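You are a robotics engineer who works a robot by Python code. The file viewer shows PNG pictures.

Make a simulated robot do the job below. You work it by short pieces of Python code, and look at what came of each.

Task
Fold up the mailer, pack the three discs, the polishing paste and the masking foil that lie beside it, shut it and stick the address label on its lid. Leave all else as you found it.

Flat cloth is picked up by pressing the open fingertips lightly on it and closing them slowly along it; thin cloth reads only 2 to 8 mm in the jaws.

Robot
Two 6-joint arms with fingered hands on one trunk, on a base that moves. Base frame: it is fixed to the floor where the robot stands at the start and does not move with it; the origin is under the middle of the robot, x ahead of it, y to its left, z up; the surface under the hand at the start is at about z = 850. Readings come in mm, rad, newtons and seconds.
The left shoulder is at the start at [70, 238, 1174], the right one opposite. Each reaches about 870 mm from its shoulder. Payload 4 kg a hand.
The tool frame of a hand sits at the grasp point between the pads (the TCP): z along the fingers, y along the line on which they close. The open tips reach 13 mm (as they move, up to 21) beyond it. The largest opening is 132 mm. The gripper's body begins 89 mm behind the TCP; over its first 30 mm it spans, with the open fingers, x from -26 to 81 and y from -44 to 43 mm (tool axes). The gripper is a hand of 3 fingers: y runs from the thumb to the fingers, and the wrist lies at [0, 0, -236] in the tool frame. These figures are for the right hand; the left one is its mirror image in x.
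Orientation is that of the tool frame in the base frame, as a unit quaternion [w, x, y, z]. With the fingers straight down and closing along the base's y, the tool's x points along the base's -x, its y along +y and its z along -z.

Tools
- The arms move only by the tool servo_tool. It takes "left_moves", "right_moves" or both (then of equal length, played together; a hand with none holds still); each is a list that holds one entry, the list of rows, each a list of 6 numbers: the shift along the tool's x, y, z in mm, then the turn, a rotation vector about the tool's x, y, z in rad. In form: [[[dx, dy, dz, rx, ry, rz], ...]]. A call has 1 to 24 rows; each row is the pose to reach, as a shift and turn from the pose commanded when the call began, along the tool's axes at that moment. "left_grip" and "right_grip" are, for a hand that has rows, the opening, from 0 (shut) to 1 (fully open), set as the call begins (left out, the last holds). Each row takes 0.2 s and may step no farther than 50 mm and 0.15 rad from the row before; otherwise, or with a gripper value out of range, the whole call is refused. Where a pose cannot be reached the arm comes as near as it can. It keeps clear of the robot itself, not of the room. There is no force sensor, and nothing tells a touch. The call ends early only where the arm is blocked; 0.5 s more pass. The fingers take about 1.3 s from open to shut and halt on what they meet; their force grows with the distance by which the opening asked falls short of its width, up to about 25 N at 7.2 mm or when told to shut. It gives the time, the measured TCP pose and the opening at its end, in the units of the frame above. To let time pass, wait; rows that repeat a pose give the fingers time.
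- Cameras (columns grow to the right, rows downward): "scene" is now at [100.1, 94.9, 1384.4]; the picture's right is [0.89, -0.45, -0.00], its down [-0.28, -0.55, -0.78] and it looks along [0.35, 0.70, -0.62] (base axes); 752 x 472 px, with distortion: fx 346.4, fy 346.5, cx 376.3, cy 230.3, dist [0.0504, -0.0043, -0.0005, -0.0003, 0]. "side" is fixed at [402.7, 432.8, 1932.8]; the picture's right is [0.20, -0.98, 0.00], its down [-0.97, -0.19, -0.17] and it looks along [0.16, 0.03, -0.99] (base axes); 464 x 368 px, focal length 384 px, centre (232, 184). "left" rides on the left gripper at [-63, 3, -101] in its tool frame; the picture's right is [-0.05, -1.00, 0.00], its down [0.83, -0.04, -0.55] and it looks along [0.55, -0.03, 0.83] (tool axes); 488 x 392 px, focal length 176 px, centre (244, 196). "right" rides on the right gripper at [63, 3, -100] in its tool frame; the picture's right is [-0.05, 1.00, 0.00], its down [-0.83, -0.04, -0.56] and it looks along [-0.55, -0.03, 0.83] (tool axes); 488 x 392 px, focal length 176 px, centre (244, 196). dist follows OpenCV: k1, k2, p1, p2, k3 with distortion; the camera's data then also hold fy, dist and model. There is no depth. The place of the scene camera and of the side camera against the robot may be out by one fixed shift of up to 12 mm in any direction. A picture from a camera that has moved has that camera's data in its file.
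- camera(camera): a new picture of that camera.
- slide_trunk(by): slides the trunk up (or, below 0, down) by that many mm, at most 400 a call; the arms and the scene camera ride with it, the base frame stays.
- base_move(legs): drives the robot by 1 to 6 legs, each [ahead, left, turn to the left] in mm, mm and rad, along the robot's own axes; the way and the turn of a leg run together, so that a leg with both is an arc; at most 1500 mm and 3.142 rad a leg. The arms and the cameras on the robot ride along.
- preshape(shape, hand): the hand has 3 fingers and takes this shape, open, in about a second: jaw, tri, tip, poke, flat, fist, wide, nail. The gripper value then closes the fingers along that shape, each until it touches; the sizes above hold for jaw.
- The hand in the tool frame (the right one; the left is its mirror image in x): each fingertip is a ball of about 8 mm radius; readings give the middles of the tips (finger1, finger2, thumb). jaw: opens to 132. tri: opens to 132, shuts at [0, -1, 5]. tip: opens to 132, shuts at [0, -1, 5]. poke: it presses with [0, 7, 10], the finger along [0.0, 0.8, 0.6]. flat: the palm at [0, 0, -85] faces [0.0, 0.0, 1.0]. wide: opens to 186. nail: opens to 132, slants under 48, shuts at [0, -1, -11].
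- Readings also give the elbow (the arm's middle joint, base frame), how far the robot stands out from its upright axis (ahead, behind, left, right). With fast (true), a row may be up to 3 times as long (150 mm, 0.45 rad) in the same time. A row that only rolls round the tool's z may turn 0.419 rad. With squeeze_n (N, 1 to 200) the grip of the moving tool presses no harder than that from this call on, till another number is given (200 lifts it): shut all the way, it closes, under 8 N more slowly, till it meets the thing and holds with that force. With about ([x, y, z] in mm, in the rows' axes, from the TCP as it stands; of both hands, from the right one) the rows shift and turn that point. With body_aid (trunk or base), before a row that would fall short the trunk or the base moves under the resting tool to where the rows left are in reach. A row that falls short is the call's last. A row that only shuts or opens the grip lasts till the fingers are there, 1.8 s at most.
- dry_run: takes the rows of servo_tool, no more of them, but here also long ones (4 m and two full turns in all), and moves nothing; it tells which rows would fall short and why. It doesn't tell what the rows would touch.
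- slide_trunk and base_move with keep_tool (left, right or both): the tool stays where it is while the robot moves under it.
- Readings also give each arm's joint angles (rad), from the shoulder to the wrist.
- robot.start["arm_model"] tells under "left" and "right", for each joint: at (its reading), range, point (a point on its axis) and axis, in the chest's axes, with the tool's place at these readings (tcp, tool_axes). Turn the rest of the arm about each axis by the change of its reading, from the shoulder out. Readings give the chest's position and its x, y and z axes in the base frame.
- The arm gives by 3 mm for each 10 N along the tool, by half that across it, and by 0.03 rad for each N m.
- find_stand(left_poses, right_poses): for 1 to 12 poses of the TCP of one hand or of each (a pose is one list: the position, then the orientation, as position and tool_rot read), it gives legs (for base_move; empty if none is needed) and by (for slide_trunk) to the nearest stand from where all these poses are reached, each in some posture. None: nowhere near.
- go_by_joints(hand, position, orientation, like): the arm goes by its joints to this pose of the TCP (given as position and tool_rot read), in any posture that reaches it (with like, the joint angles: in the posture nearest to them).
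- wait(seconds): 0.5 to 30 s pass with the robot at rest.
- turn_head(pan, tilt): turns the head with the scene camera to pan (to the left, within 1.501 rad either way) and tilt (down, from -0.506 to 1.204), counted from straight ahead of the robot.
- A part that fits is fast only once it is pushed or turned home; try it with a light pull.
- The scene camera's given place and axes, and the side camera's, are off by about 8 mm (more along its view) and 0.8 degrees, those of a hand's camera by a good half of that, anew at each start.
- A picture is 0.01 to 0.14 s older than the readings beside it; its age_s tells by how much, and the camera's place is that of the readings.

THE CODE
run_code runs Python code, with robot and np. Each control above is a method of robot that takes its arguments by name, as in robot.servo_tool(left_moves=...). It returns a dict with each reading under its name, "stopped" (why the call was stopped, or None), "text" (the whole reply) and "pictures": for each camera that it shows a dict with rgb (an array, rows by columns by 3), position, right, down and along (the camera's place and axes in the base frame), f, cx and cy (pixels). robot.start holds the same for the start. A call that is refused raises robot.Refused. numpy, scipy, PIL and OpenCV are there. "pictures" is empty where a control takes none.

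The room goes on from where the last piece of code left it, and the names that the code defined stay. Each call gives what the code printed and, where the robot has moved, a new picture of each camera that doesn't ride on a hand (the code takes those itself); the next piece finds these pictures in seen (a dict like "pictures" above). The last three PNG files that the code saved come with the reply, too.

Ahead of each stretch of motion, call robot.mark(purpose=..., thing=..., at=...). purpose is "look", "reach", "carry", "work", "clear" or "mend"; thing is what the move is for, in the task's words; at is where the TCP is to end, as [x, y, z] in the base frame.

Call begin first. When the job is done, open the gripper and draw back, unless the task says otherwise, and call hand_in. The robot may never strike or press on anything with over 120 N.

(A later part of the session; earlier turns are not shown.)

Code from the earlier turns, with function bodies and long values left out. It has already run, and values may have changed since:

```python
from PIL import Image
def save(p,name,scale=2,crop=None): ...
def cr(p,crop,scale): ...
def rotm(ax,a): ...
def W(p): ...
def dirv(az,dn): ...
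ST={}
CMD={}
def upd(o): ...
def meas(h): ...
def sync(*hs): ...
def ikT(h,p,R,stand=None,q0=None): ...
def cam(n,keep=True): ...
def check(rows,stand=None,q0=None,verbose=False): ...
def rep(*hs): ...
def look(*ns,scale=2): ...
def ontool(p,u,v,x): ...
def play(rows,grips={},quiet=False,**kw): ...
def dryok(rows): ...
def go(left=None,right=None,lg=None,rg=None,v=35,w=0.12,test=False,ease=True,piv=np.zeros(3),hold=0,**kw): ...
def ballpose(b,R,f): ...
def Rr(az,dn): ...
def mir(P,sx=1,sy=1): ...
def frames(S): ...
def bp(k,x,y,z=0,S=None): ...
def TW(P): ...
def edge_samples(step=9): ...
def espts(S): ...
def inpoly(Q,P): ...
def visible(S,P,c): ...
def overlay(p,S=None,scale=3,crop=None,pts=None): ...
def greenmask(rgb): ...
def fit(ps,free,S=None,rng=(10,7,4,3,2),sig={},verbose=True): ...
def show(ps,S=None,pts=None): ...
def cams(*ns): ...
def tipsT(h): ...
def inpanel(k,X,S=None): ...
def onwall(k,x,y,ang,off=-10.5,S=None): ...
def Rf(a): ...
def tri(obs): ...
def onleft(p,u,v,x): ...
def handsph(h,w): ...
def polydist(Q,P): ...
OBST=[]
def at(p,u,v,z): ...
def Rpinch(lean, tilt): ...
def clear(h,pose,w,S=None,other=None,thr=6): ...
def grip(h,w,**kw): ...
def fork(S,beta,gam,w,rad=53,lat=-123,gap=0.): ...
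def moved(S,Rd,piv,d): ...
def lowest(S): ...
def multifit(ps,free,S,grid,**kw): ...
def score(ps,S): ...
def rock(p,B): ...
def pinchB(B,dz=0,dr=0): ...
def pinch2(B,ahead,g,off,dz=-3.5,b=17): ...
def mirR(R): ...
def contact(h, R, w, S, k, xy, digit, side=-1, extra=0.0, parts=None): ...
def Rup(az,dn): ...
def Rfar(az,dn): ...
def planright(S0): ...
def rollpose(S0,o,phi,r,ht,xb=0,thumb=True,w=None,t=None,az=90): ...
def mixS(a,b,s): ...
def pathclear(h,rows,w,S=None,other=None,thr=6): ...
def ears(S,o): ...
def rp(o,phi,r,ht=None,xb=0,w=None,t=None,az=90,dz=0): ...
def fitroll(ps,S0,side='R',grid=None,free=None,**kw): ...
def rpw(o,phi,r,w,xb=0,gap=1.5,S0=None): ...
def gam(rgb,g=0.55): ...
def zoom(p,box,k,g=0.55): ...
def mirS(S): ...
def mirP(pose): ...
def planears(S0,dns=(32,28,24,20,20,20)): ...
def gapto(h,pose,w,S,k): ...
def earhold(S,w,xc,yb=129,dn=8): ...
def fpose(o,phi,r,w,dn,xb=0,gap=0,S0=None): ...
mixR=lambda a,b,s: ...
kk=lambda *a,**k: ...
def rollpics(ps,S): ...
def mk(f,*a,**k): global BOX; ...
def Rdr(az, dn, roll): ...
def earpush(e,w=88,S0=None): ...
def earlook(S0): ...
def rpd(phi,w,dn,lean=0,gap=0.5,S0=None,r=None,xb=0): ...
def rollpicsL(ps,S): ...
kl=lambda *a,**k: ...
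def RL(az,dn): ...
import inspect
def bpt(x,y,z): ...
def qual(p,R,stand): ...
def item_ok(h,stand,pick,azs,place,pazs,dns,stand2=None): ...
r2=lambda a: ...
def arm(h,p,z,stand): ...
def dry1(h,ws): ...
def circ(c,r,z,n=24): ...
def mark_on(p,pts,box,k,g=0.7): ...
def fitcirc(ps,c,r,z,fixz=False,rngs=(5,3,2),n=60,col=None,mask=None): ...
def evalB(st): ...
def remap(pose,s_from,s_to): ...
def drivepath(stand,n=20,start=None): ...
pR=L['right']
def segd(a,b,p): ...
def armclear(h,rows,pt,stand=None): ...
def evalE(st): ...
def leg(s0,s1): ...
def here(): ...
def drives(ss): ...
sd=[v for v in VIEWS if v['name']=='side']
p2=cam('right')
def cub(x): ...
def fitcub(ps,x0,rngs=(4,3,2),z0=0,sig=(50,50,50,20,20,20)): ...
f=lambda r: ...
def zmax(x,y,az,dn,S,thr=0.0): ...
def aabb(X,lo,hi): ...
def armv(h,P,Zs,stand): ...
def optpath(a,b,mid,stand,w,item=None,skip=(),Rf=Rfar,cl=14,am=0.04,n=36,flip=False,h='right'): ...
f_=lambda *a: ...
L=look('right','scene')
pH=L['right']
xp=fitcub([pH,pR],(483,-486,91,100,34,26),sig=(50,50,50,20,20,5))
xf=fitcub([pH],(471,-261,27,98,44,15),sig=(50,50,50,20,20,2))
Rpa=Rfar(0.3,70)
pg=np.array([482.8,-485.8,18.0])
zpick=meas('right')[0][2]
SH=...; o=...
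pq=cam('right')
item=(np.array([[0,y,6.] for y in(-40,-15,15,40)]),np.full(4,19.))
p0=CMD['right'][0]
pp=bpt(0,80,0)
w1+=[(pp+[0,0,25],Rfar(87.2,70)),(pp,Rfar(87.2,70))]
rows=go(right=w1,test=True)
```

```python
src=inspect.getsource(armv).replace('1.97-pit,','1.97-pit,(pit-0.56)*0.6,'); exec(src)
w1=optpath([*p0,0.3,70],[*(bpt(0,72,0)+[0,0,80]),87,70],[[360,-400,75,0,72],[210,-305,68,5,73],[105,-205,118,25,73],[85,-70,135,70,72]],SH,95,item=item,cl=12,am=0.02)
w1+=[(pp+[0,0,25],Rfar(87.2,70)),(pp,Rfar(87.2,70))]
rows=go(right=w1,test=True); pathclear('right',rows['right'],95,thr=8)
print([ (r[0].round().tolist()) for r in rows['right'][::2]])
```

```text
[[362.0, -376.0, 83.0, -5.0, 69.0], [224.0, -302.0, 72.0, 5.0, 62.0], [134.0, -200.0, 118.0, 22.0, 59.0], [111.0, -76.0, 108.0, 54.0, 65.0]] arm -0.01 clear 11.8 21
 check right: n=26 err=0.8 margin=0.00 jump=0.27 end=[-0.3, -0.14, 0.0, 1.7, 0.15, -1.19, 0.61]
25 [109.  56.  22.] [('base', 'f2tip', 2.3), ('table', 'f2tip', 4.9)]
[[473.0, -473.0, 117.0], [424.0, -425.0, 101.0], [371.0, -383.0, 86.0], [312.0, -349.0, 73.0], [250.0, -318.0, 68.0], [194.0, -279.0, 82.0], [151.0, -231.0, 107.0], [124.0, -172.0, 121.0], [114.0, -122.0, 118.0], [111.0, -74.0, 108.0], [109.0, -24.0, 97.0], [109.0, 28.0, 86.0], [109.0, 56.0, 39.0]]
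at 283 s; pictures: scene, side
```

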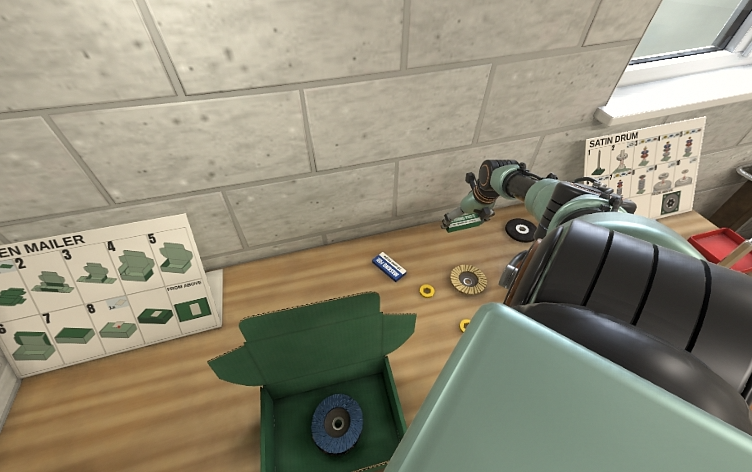

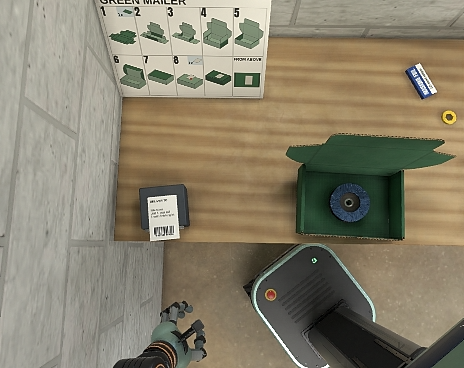

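```python
check(rows,verbose=True)
```

```text
right [ 473. -473.  117.] [-0.2   1.09  0.    0.86  1.35 -0.76  1.53] 0.1
right [ 449. -449.  109.] [-0.38  1.13  0.    1.07  1.28 -0.69  1.79] 0.3
right [ 424. -425.  101.] [-0.51  1.16  0.    1.23  1.17 -0.64  2.04] 0.1
right [ 398. -403.   93.] [-0.61  1.17  0.    1.36  1.03 -0.61  2.28] 0.1
right [ 371. -383.   86.] [-0.69  1.17  0.    1.49  0.85 -0.6   2.5 ] 0.1
right [ 342. -365.   78.] [-0.76  1.15  0.    1.59  0.67 -0.6   2.69] 0.1
right [ 312. -349.   73.] [-0.82  1.12  0.    1.69  0.47 -0.6   2.84] 0.2
right [ 281. -333.   69.] [-0.88  1.07  0.    1.78  0.29 -0.62  2.94] 0.2
right [ 250. -318.   68.] [-0.93  1.    0.    1.86  0.12 -0.65  2.99] 0.1
right [ 220. -300.   73.] [-0.98  0.93  0.    1.94 -0.03 -0.67  3.  ] 0.8
right [ 194. -279.   82.] [-1.02  0.86  0.    2.03 -0.13 -0.71  2.98] 0.1
right [ 171. -256.   94.] [-1.05  0.78  0.    2.11 -0.19 -0.74  2.9 ] 0.1
right [ 151. -231.  107.] [-1.06  0.69  0.    2.19 -0.21 -0.76  2.75] 0.1
right [ 135. -201.  117.] [-1.05  0.58  0.    2.24 -0.18 -0.77  2.53] 0.1
right [ 124. -172.  121.] [-1.01  0.49  0.    2.27 -0.08 -0.78  2.26] 0.1
right [ 118. -146.  121.] [-0.96  0.41  0.    2.28  0.02 -0.82  2.  ] 0.0
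right [ 114. -122.  118.] [-0.89  0.34  0.    2.26  0.12 -0.87  1.77] 0.0
right [112. -98. 113.] [-0.82  0.26  0.    2.24  0.19 -0.95  1.55] 0.0
right [111. -74. 108.] [-0.74  0.19  0.    2.21  0.23 -1.03  1.35] 0.0
right [110. -49. 103.] [-0.66  0.11  0.    2.17  0.24 -1.12  1.18] 0.0
right [109. -24.  97.] [-0.58  0.03  0.    2.12  0.23 -1.2   1.01] 0.0
right [109.   2.  92.] [-0.49 -0.04  0.    2.06  0.21 -1.27  0.86] 0.0
right [109.  28.  86.] [-0.41 -0.11  0.    1.99  0.17 -1.34  0.72] 0.0
right [109.  50.  74.] [-0.34 -0.16  0.    1.9   0.13 -1.35  0.62] 0.0
right [109.  56.  39.] [-0.31 -0.15  0.    1.77  0.14 -1.25  0.61] 0.0
right [109.  56.  22.] [-0.3  -0.14  0.    1.7   0.15 -1.19  0.61] 0.0
 check right: n=26 err=0.8 margin=0.00 jump=0.27 end=[-0.3, -0.14, 0.0, 1.7, 0.15, -1.19, 0.61]
at 283 s; pictures: none, as the robot has not moved
```

```python
def unroll(rs,qmax=2.72):
    q=np.array(ST['right_joint angles']); out=[]
    for p,R in rs:
        q,e=ikT('right',p,R,None,q)
        ex=np.log1p(np.exp((q[6]-qmax)*8))/8
        out.append((p,R@rotm([0,0,1],-ex)) if ex>0.004 else (p,R))
    return out
rows['right']=unroll(rows['right']); check(rows); pathclear('right',rows['right'],95,thr=8)
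if dryok(rows):
    play(rows); p1=cam('right')
    robot.mark(purpose='clear',thing='polishing paste',at=W(pp+[0,0,90]).tolist())
    grip('right',116)
    L=look('right','side')
```

```text
check right: n=26 err=0.3 margin=0.09 jump=0.27 end=[-0.3, -0.14, 0.0, 1.7, 0.15, -1.19, 0.61]
25 [109.  56.  22.] [('base', 'f2tip', 2.3), ('table', 'f2tip', 4.9)]
 right: t=289.3 at [111.3  57.7  21.6] dev [ 2.1  1.5 -0.4] rot [-0.   0.  -0.3] w=90.0
right width 117.4 [[11.9, 66.2, 5.6], [-11.3, 67.2, 5.5], [-0.2, -67.6, 4.0]] t 290.8
at 291 s; pictures: scene, side, a.png, b.png
```

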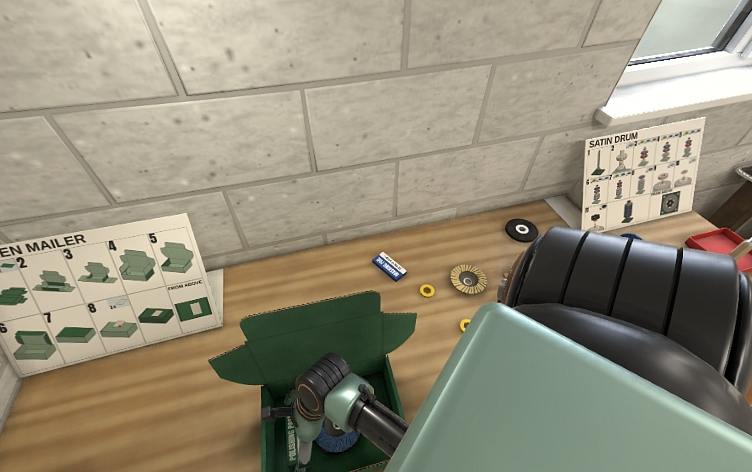

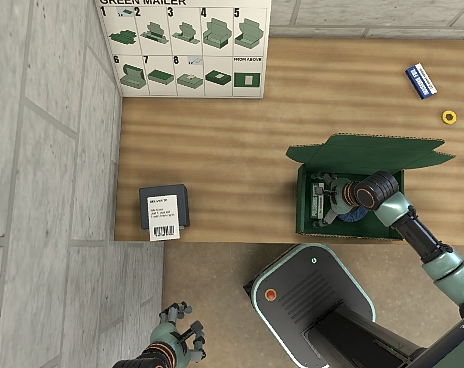

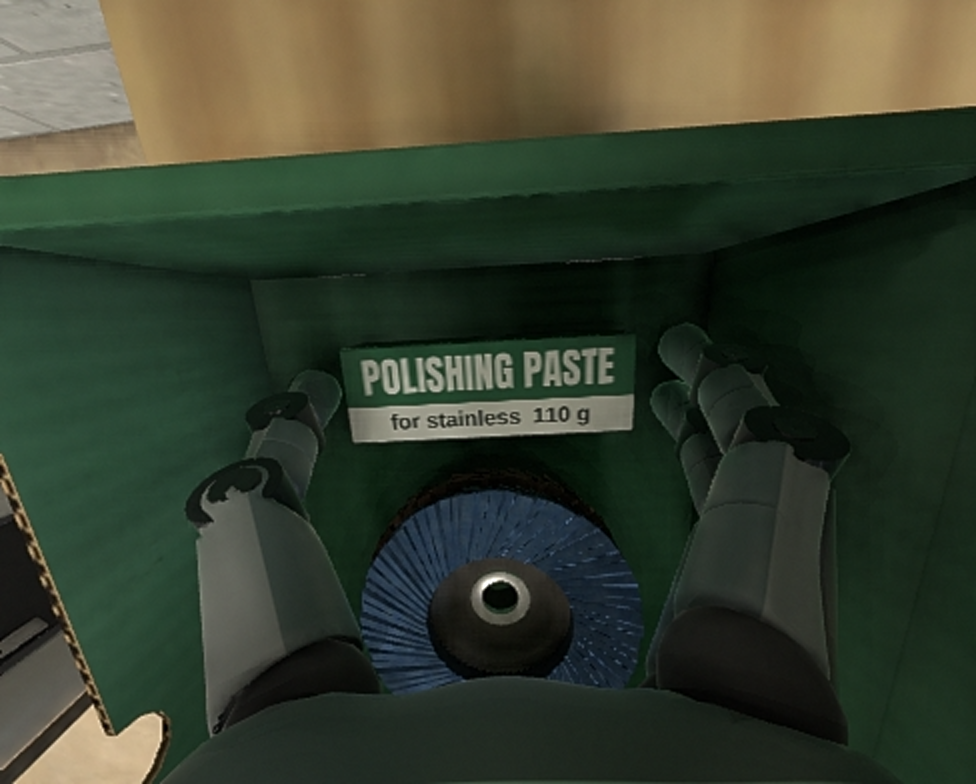

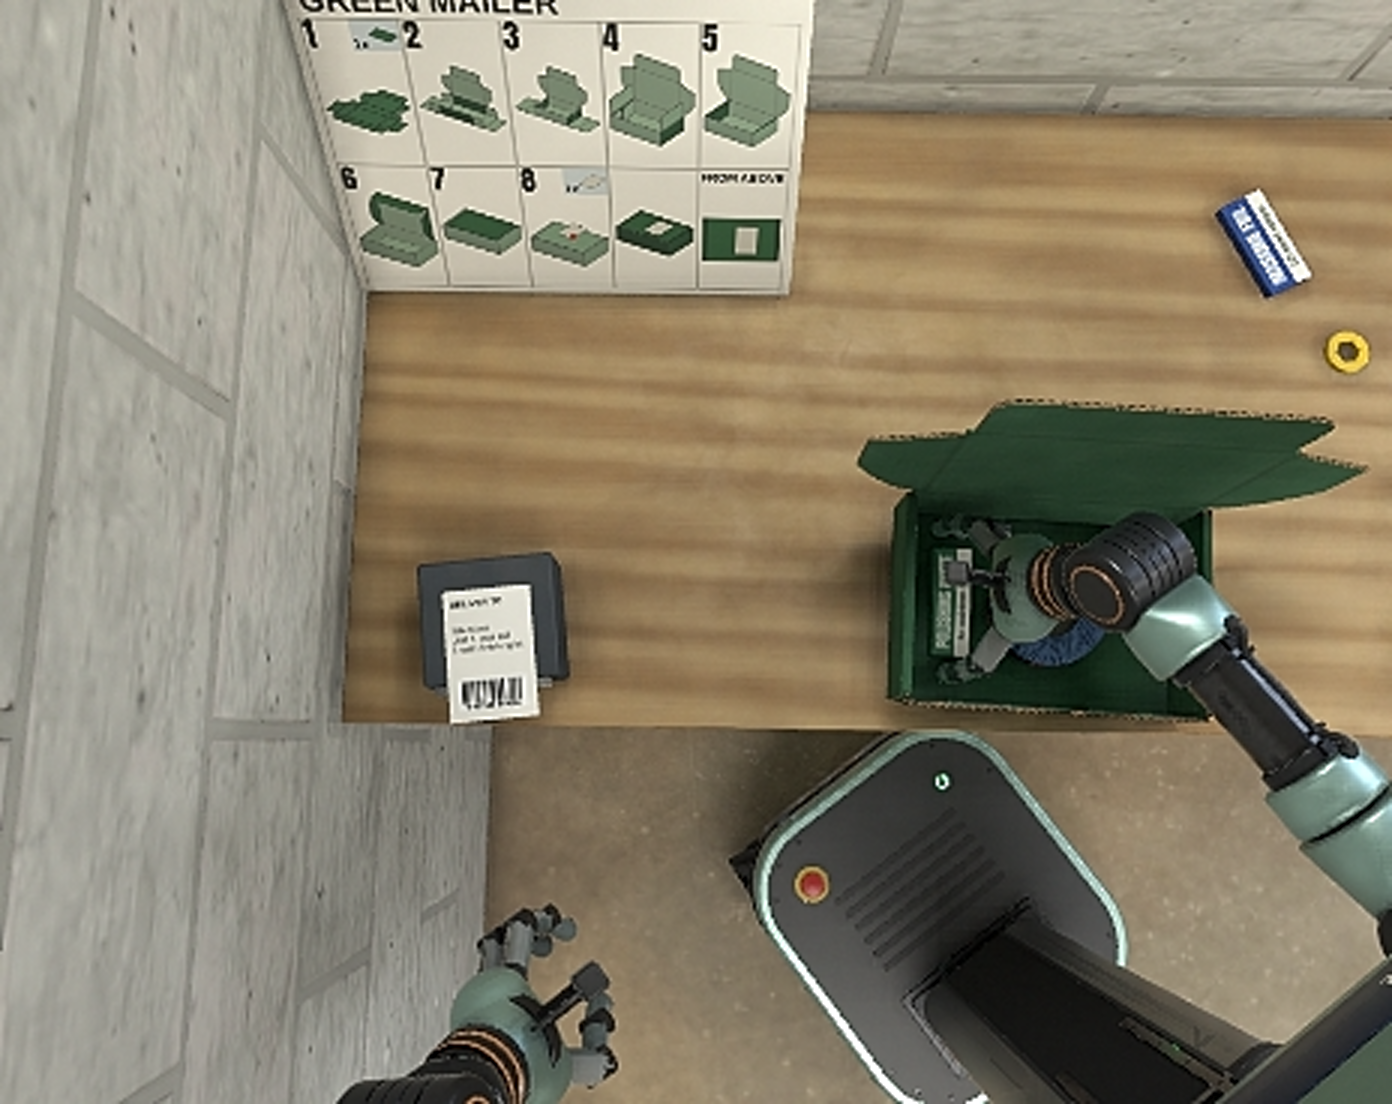

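```python
p0=CMD['right'][0]
st=[*(p0+[0,-12,45]),87.2,70]
w1=optpath(st,[466,-262,140,117,90],[[100,-70,125,88,80],[95,-200,125,92,92],[200,-310,95,100,95],[350,-305,110,110,92]],SH,118,cl=14,am=0.03)
w1=[(np.array(st[:3]),Rfar(87.2,70))]+w1
rows=go(right=w1,test=True); pathclear('right',rows['right'],118,thr=9)
print([ (r[0].round().tolist()) for r in rows['right'][::2]])
```

```text
[[89.0, -68.0, 127.0, 89.0, 80.0], [79.0, -208.0, 120.0, 90.0, 89.0], [191.0, -327.0, 76.0, 112.0, 96.0], [352.0, -304.0, 109.0, 110.0, 93.0]] arm 0.02 clear 7.5 0
 check right: n=24 err=0.1 margin=0.18 jump=0.18 end=[0.35, 0.77, 0.0, 0.96, 0.72, -1.46, -0.23]
[[109.0, 52.0, 39.0], [105.0, 12.0, 89.0], [94.0, -48.0, 120.0], [79.0, -114.0, 133.0], [74.0, -182.0, 127.0], [94.0, -244.0, 108.0], [135.0, -295.0, 87.0], [194.0, -328.0, 76.0], [261.0, -330.0, 83.0], [325.0, -313.0, 101.0], [388.0, -291.0, 120.0], [450.0, -268.0, 136.0]]
at 291 s; pictures: scene, side
```

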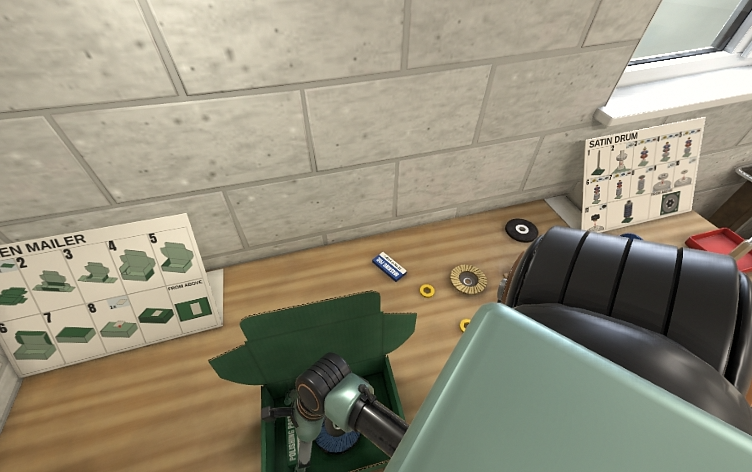

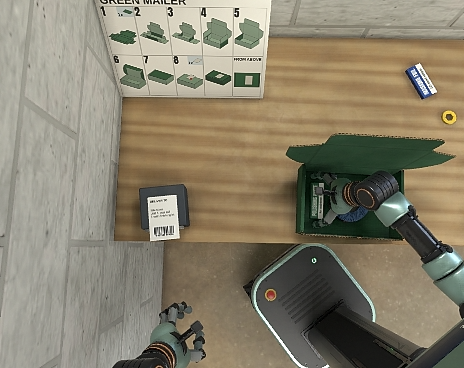

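```python
robot.mark(purpose='reach',thing='masking foil',at=W((468.7,-260,14.5)).tolist())
play(rows,{'right':122})
pq=cam('right'); xf=fitcub([pq,pH],(468.7,-260,27,99,43,14)); print(xf,fitcub([pq],(468.7,-260,27,99,43,14),sig=(50,50,50,20,20,0.1)))
S1=here(); print(arm('right',(469,-260,14.5),np.array([0,0,-1.]),(S1[0],S1[1],S1[2]-102,S1[3])))
o=robot.slide_trunk(by=-102); upd(o); sync(); rep('right')
pq2=cam('right'); print(fitcub([pq2],xf,sig=(50,50,50,20,20,0.1)),fitcub([pq2,pH],xf)); save(pq2,'a.png')
```

```text
right: t=296.1 at [ 465.9 -262.   137.1] dev [-0.1  0.  -2.9] rot [-0.4 -0.1 -0.5] w=122.7
[ 469.6 -263.2   27.7   97.5   43.1   17. ] [ 472.3 -262.9   27.1   99.8   44.3   14. ]
(np.float64(0.21172088349314208), array([0.39, 0.73, 0.83, 1.39]), array([ 164., -298.,  329.]))
 right: t=297.9 at [ 465.9 -261.7   36.5] dev [0. 0. 0.] rot [0. 0. 0.] w=122.7
[ 470.7 -261.1   27.1   98.5   42.6   17. ] [ 469.7 -261.8   28.8   98.3   42.8   15.6]
at 298 s; pictures: scene, side, a.png
```

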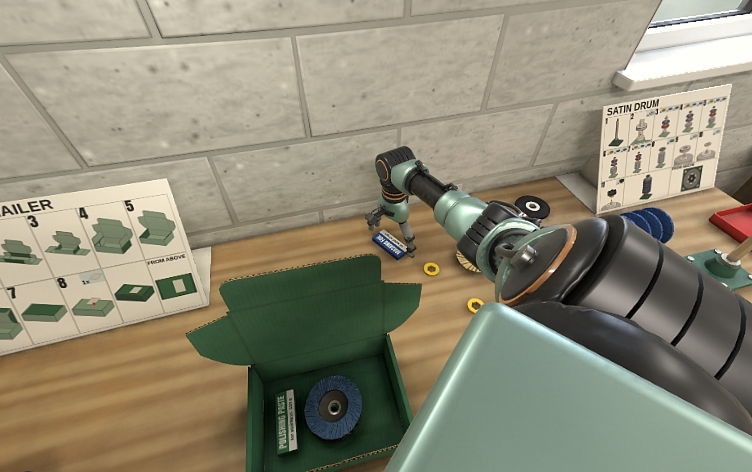

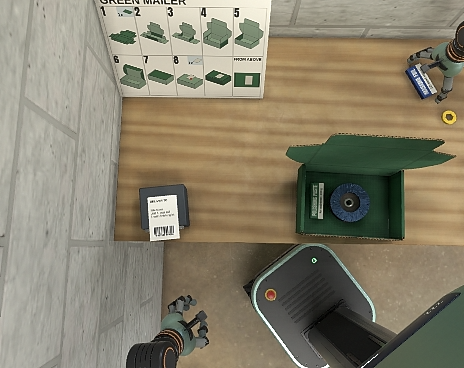

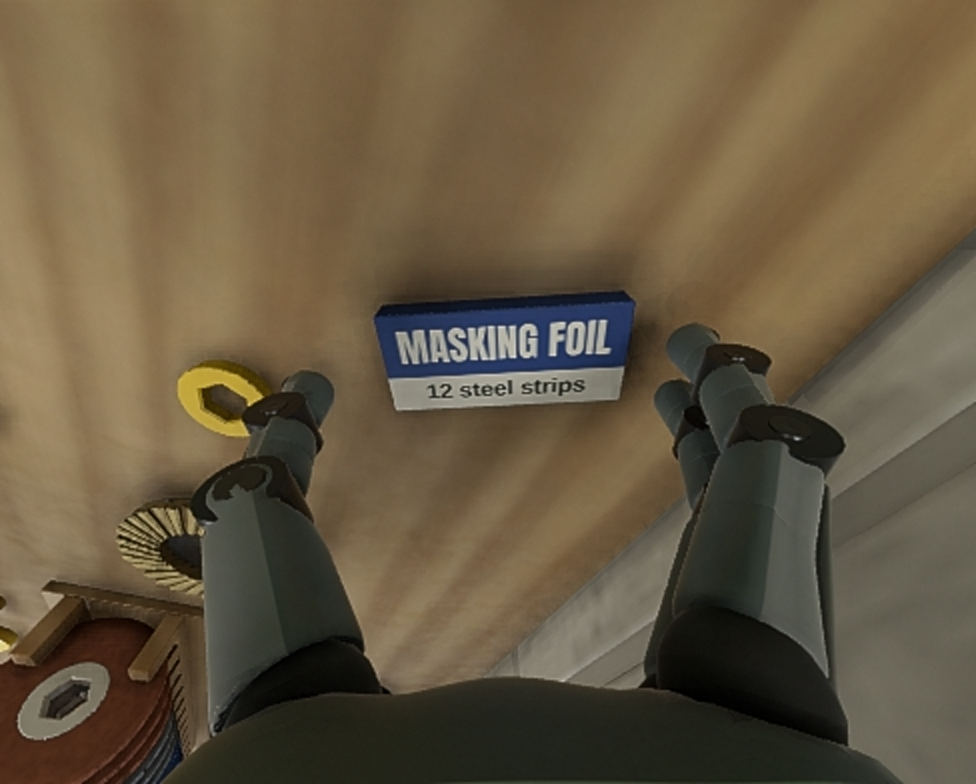

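```python
pg=np.array([470.3,-261.3,15.0]); go(right=[(pg,Rfar(117.3,90))],v=15)
grip('right',0,squeeze_n=12); rep('right'); zpick=meas('right')[0][2]; print(tipsT('right').round(1))
robot.mark(purpose='carry',thing='masking foil',at=W(bpt(0,-86,16)).tolist())
if ST['right_width']>90:
    o=robot.slide_trunk(by=101); upd(o); sync(); rep('right'); SH=here()
pq=cam('right'); save(pq,'a.png')
OBST[:]=[o for o in OBST if o[0]!='foil']
item=(np.array([[x,y,7.] for y in(-40,-15,15,40) for x in(-12,12)]),np.full(8,12.))
p0=CMD['right'][0]; pp=bpt(0,-86,0); pp[2]=zpick+3.0
w1=optpath([*p0,117.3,90],[*(bpt(0,-84,0)+[0,0,95]),87.2,90],[[352,-304,100,110,93],[191,-327,76,110,95],[85,-230,120,92,90],[92,-150,125,88,88]],SH,98,item=item,cl=14,am=0.03)
w1+=[(pp+[0,0,25],Rfar(87.2,90)),(pp,Rfar(87.2,90))]
rows=go(right=w1,test=True); pathclear('right',rows['right'],98,thr=9); print([ (r[0].round().tolist()) for r in rows['right'][::2]])
```

```text
right: t=299.3 at [ 470.2 -262.2   14.7] dev [-0.1 -0.9 -0.3] rot [-0.1 -0.1 -0.1] w=122.7
right width 96.5 [[12.2, 54.7, 5.6], [-12.3, 54.2, 5.6], [-0.5, -61.1, 4.2]] t 301.0
 right: t=301.0 at [ 470.1 -262.3   14.6] dev [-0.2 -1.  -0.4] rot [-0.2 -0.  -0.1] w=96.5
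[[ 513.2 -226.4    8.9]
 [ 523.9 -248.4    9. ]
 [ 416.  -290.7   10.5]]
 right: t=302.8 at [ 469.9 -262.2  115.8] dev [0. 0. 0.] rot [0. 0. 0.] w=92.3
[[339.0, -281.0, 92.0, 113.0, 83.0], [217.0, -293.0, 73.0, 110.0, 78.0], [106.0, -253.0, 77.0, 102.0, 82.0], [93.0, -162.0, 121.0, 92.0, 86.0]] arm 0.03 clear 13.4 35
 check right: n=19 err=0.3 margin=0.13 jump=0.26 end=[-0.48, 0.1, 0.0, 1.87, 0.08, -1.39, 0.74]
18 [ 101. -110.   18.] [('base', 'f1tip', 1.7), ('table', 'f1tip', 4.3)]
[[453.0, -264.0, 113.0], [385.0, -274.0, 101.0], [317.0, -285.0, 88.0], [248.0, -293.0, 77.0], [179.0, -288.0, 69.0], [116.0, -262.0, 73.0], [90.0, -207.0, 102.0], [96.0, -141.0, 121.0], [101.0, -109.0, 70.0], [101.0, -110.0, 18.0]]
at 303 s; pictures: scene, side, a.png
```

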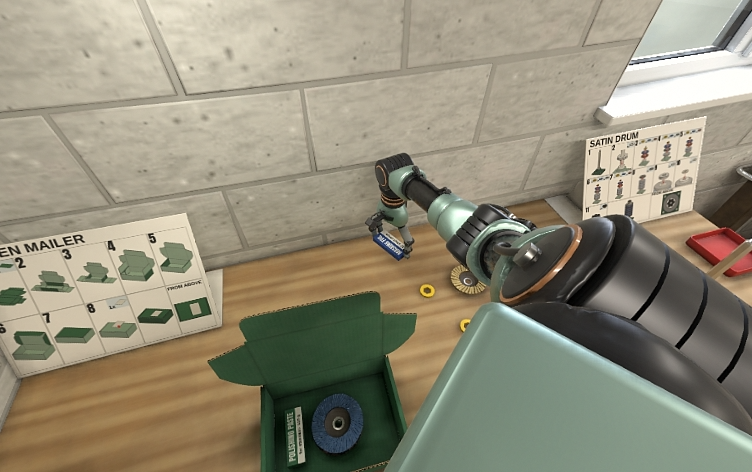

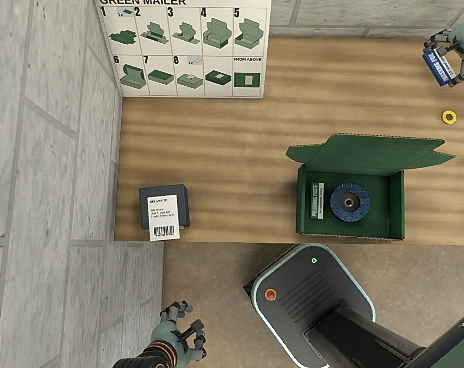

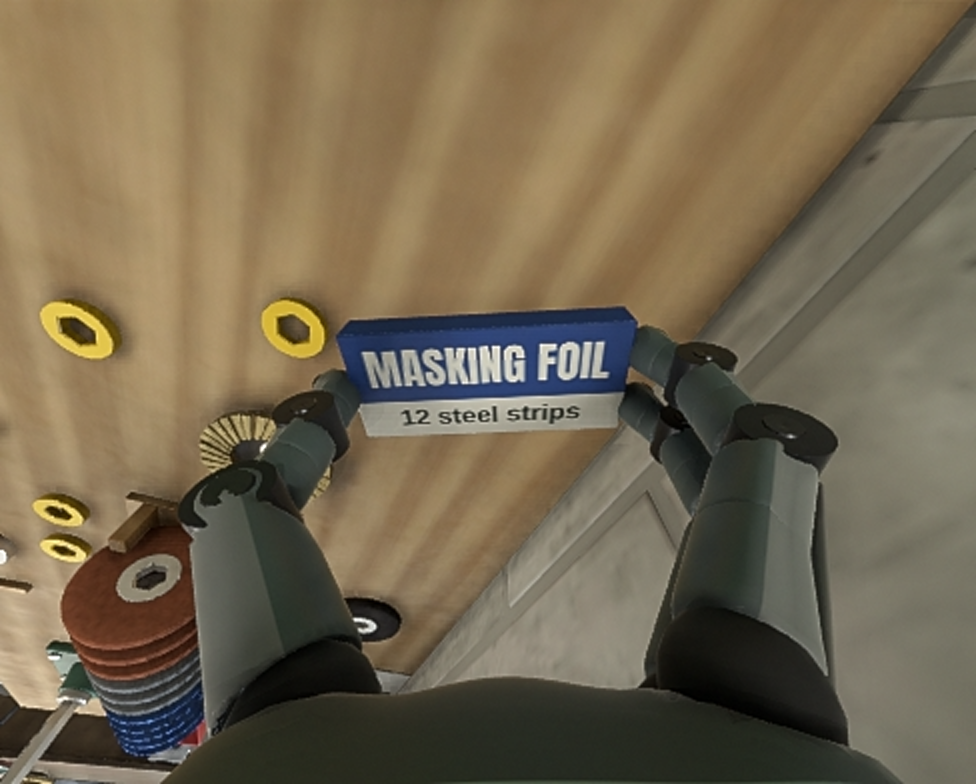

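```python
pp=bpt(0,-89,0); pp[2]=zpick+3.0
w1=w1[:-2]+[(pp+[0,0,55],Rfar(87.2,90)),(pp+[0,0,20],Rfar(87.2,90)),(pp,Rfar(87.2,90))]
rows=go(right=w1[:-1],v=32,test=True); pathclear('right',rows['right'],98,thr=9)
rows['right']+=[(pp+[0,0,8],Rfar(87.2,90)),(pp,Rfar(87.2,90))]
play(rows)
robot.mark(purpose='clear',thing='masking foil',at=W(pp+[0,0,100]).tolist())
grip('right',116)
L=look('right','side')
p0=CMD['right'][0]; st=[*(p0+[0,0,60]),87.2,90]
w1=optpath(st,[352,-455,62,25,78],[[92,-165,125,80,88],[105,-260,80,65,82],[190,-330,62,48,80],[275,-395,62,35,78]],SH,122,cl=14,am=0.03,skip=('tan',))
w1=[(np.array(st[:3]),Rfar(87.2,90))]+w1
rows=go(right=w1,test=True); pathclear('right',rows['right'],122,thr=9); print([ (r[0].round().tolist()) for r in rows['right'][::2]])
print(arm('right',(358,-461,17),dirv(25,78),SH))
```

```text
check right: n=21 err=0.3 margin=0.13 jump=0.22 end=[-0.5, 0.12, 0.0, 1.94, 0.1, -1.44, 0.75]
 right: t=308.3 at [ 100.6 -111.5   19.2] dev [-0.3  1.1  1.6] rot [0.2 0.1 0.3] w=91.9
right width 115.3 [[11.7, 66.2, 4.9], [-11.9, 65.1, 6.1], [-0.2, -68.6, 3.4]] t 309.8
[[86.0, -162.0, 129.0, 83.0, 89.0], [105.0, -262.0, 74.0, 64.0, 84.0], [189.0, -331.0, 58.0, 48.0, 86.0], [277.0, -394.0, 60.0, 35.0, 89.0]] arm 0.03 clear 6.0 0
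 check right: n=18 err=0.3 margin=0.11 jump=0.26 end=[-0.61, 1.12, 0.0, 1.11, 1.6, -0.64, 1.13]
[[101.0, -113.0, 34.0], [96.0, -122.0, 99.0], [85.0, -175.0, 126.0], [92.0, -232.0, 93.0], [123.0, -284.0, 64.0], [177.0, -323.0, 58.0], [233.0, -361.0, 58.0], [287.0, -402.0, 60.0], [339.0, -444.0, 62.0]]
(np.float64(0.16947121394040665), array([-0.3 ,  0.93,  0.79,  0.74]), array([  74., -421.,  446.]))
at 310 s; pictures: scene, side, a.png, b.png
```

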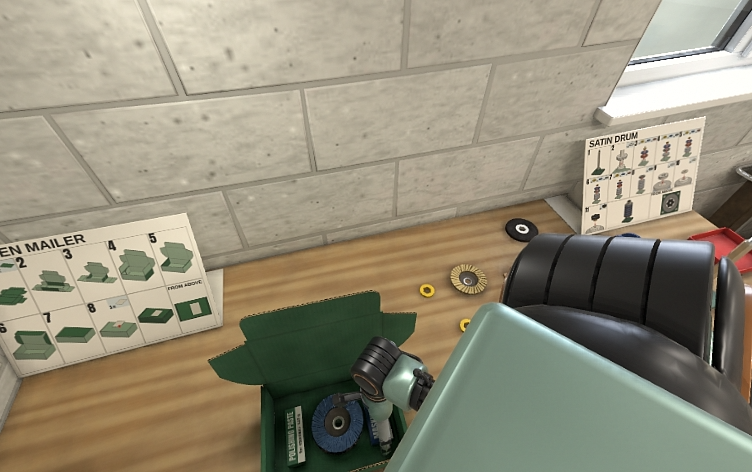

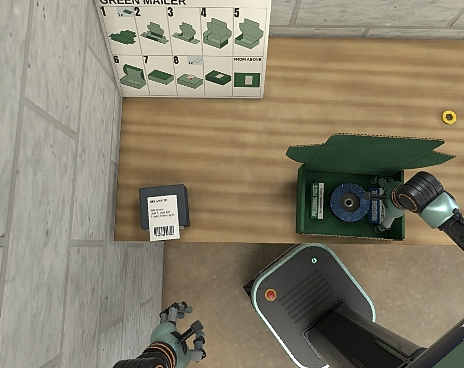

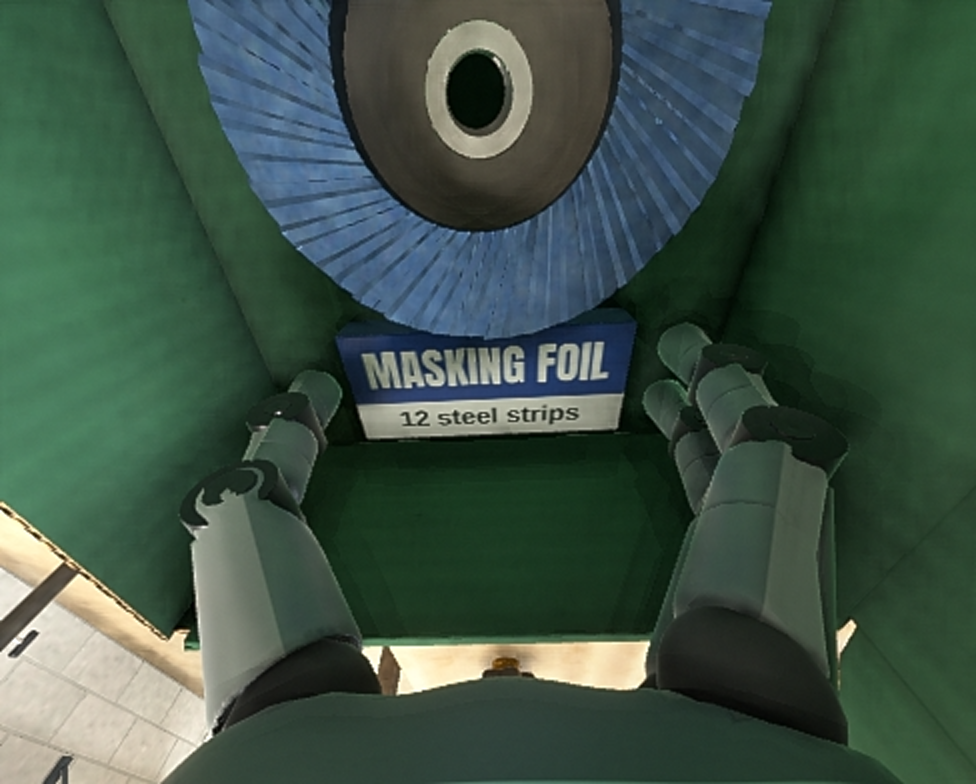

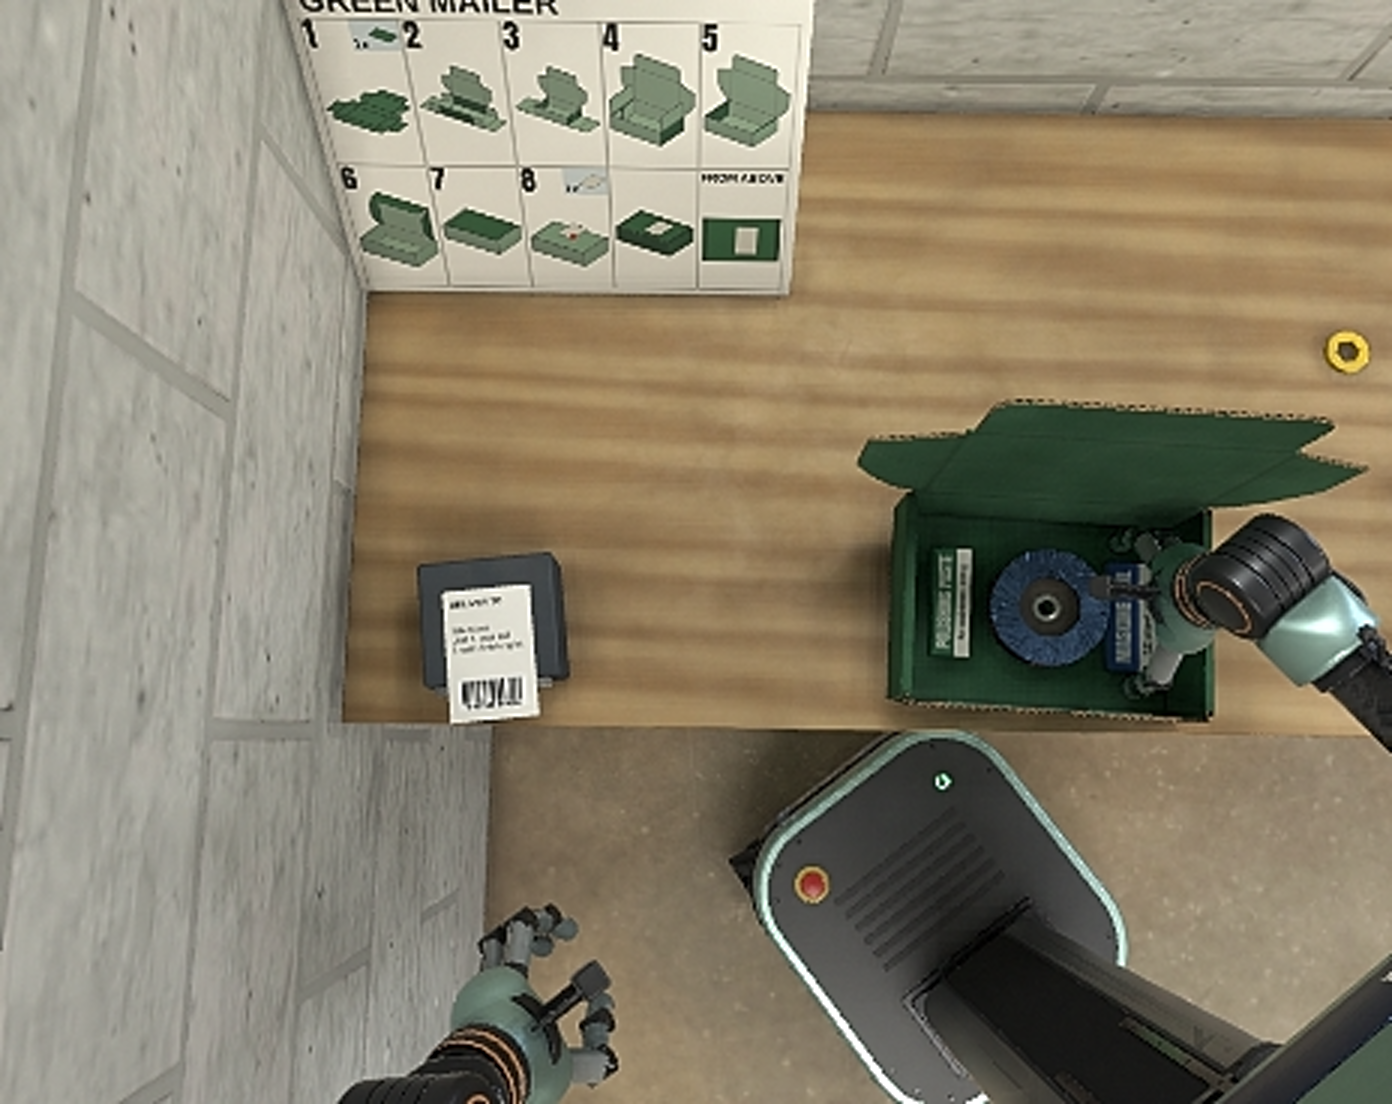

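```python
robot.mark(purpose='reach',thing='tan disc',at=W((358,-461,17)).tolist())
play({'right':rows['right'][:5]},quiet=True); play({'right':rows['right'][5:]},{'right':126})
pq=cam('right'); save(pq,'a.png')
for z in(14,17,20): print(fitcirc([pq],(358,-461),52,z,True,col=(1,0,-1)),fitcirc([pq],(358,-461),52,z,True))
print('inner',fitcirc([pq,pH],(358,-461),26,23,rngs=(3,2)))
print('blue in box',fitcirc([p2,L['right']],(104.6,-30),53,36,col=(1,0,-1)),fitcirc([L['side']],(104.6,-30),53,37,True,col=(0,1,-1)))
```

```text
right: t=315.0 at [ 353.3 -454.6   64.1] dev [1.3 0.4 2.1] rot [0.2 0.2 0.3] w=126.0
(array([ 357.5, -461.9,   51.2,   14. ]), np.float64(0.5)) (array([ 357.4, -461.9,   51.1,   14. ]), np.float64(0.46))
(array([ 358.2, -461.5,   50.3,   17. ]), np.float64(0.41)) (array([ 358.1, -461.5,   50.2,   17. ]), np.float64(0.51))
(array([ 358.8, -461. ,   49.3,   20. ]), np.float64(0.46)) (array([ 358.7, -461.1,   49.3,   20. ]), np.float64(0.56))
inner (array([ 358.8, -460.9,   27.1,   20. ]), np.float64(0.2))
blue in box (array([104.7, -30.7,  54.6,  33.1]), np.float64(0.8)) (array([104.4, -27.4,  55.1,  37. ]), np.float64(0.33))
at 315 s; pictures: scene, side, a.png
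```

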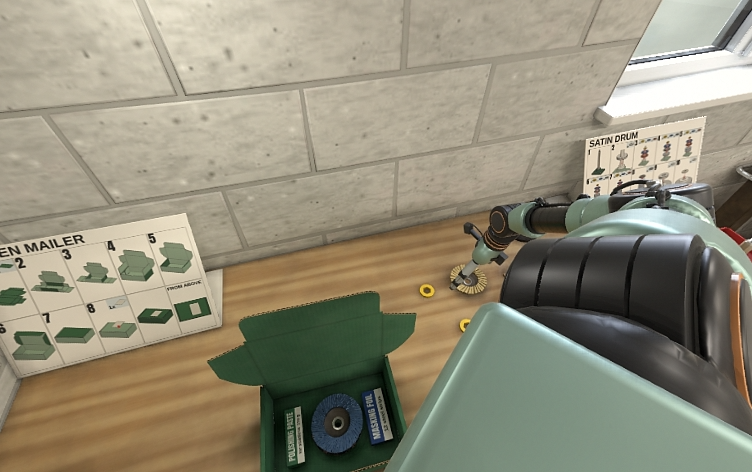

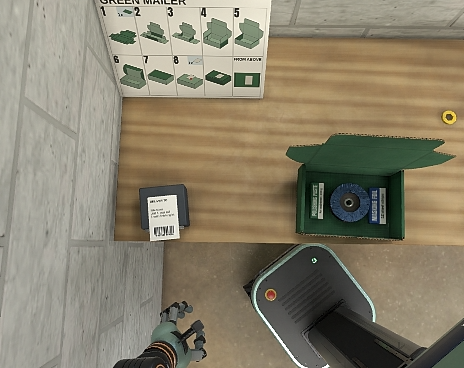

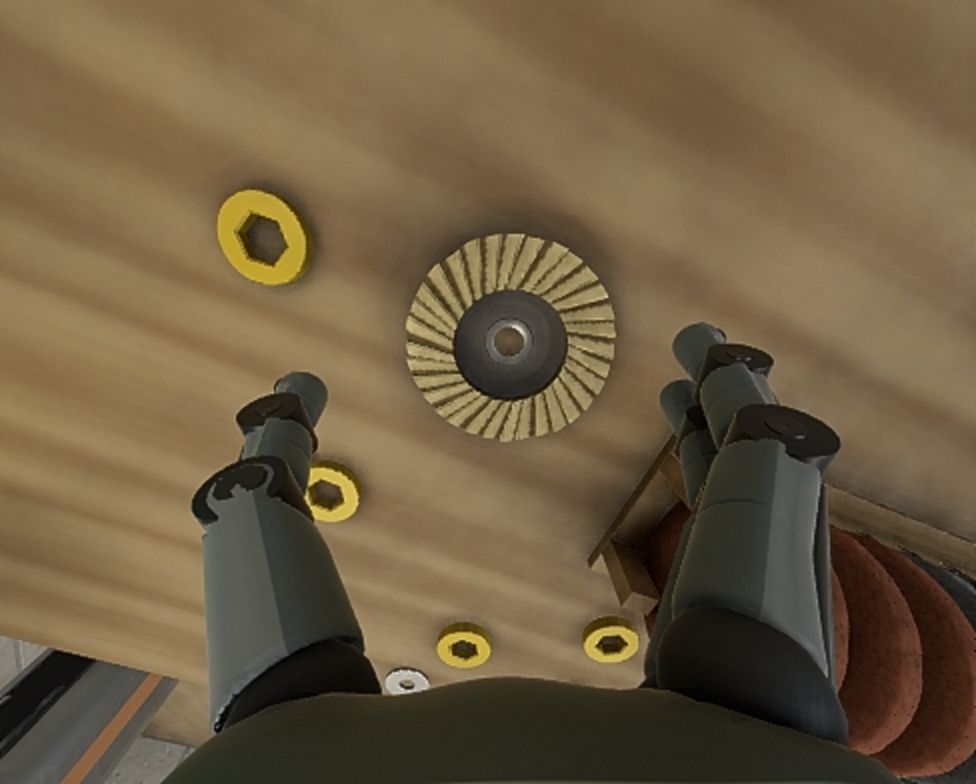

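```python
Rt=Rfar(25,78); pg=np.array([357.0,-461.8,16.8]); go(right=[(pg,Rt)],v=20)
grip('right',0,squeeze_n=14); rep('right'); zpick=meas('right')[0][2]; print(tipsT('right').round(1))
pq=cam('right'); save(pq,'a.png')
OBST[:]=[o for o in OBST if o[0]!='tan']
Rd=Rfar(0,78); item=(np.array([Rd.T@np.array([38*np.cos(a),38*np.sin(a),0]) for a in np.linspace(0,2*np.pi,10,endpoint=False)]+[[0,0,4.]]),np.full(11,14.))
st=[*(pg+[-4,4,28]),25,78]; pp=np.array([104.2,-28.5,zpick+37.5])
w1=optpath(st,[104,-36,100,90,78],[[275,-395,60,35,79],[185,-330,60,48,80],[105,-255,90,65,80],[92,-150,130,80,78]],SH,96,item=item,cl=14,am=0.03)
w1=[(np.array(st[:3]),Rt)]+w1+[(pp+[0,0,20],Rfar(90,78))]
rows=go(right=w1,v=32,test=True); pathclear('right',rows['right'][1:],96,thr=9); print([ (r[0].round().tolist()) for r in rows['right'][::2]])
```

```text
right: t=316.2 at [ 357.3 -460.4   17.7] dev [0.3 1.4 0.9] rot [0.2 0.2 0.3] w=126.0
right width 96.0 [[11.1, 54.9, 5.2], [-12.0, 54.0, 6.4], [0.4, -61.3, 4.2]] t 318.1
 right: t=318.1 at [ 357.1 -460.6   17.8] dev [0.1 1.2 1. ] rot [0.2 0.2 0.3] w=96.0
[[ 391.3 -505.1   14.8]
 [ 370.7 -513.8    8.8]
 [ 332.  -404.6   14. ]]
[[276.0, -391.0, 50.0, 40.0, 84.0], [178.0, -330.0, 47.0, 54.0, 85.0], [108.0, -256.0, 77.0, 66.0, 82.0], [97.0, -155.0, 126.0, 77.0, 79.0]] arm 0.03 clear 13.0 35
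 check right: n=21 err=0.1 margin=0.11 jump=0.20 end=[-0.43, 0.0, 0.0, 2.01, 0.16, -1.45, 0.65]
[[355.0, -460.0, 32.0], [318.0, -424.0, 49.0], [269.0, -386.0, 50.0], [217.0, -354.0, 47.0], [165.0, -321.0, 49.0], [122.0, -279.0, 64.0], [100.0, -230.0, 94.0], [96.0, -175.0, 121.0], [99.0, -114.0, 124.0], [103.0, -55.0, 107.0], [104.0, -28.0, 75.0]]
at 318 s; pictures: scene, side, a.png
```

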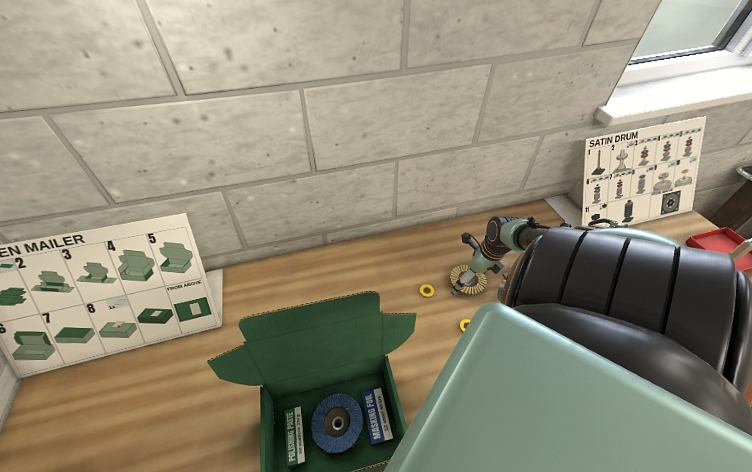

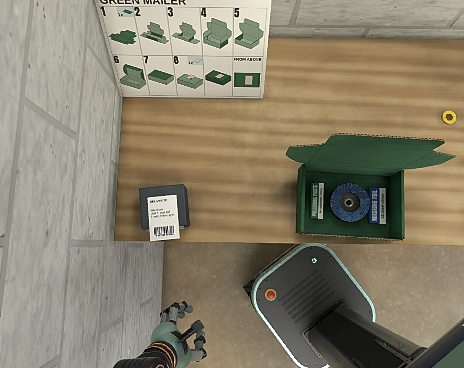

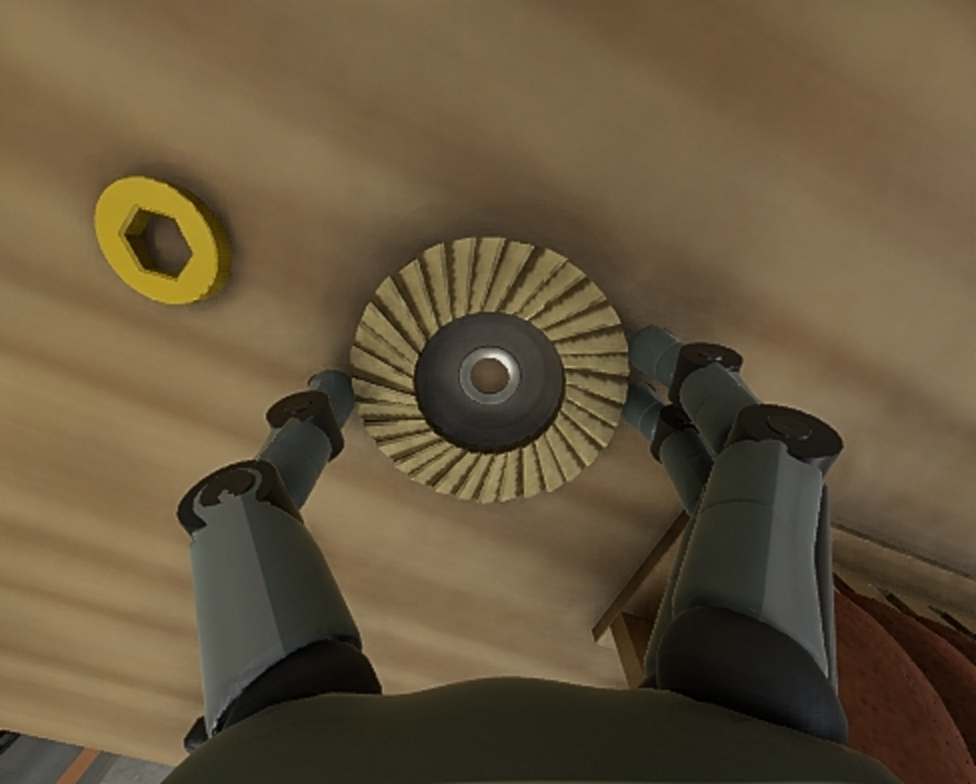

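```python
pp=np.array([106.8,-28.5,zpick+37.0]); Rq=Rfar(90,78)
w1=w1[:-1]+[(pp+[0,0,18],Rq)]
rows=go(right=w1,v=32,test=True); rows['right']+=[(pp+[0,0,7],Rq),(pp,Rq)]
robot.mark(purpose='carry',thing='tan disc',at=W(pp).tolist())
play(rows); p1=cam('right')
robot.mark(purpose='clear',thing='tan disc',at=W(pp+[0,0,70]).tolist())
grip('right',116); p2=cam('right'); L=look('side')
Image.fromarray(np.hstack([cr(p1,(100,60,400,330),3),cr(p2,(100,60,400,330),3)])).save('b.png')
```

```text
check right: n=21 err=0.1 margin=0.11 jump=0.20 end=[-0.43, 0.01, 0.0, 2.0, 0.17, -1.45, 0.65]
 right: t=323.8 at [106.2 -29.   56.9] dev [-0.6 -0.5  2.1] rot [ 0.1 -0.   0. ] w=91.3
right width 115.0 [[12.2, 66.2, 5.1], [-12.0, 66.1, 5.8], [0.0, -68.0, 3.8]] t 325.1
at 325 s; pictures: scene, side, a.png, b.png
```

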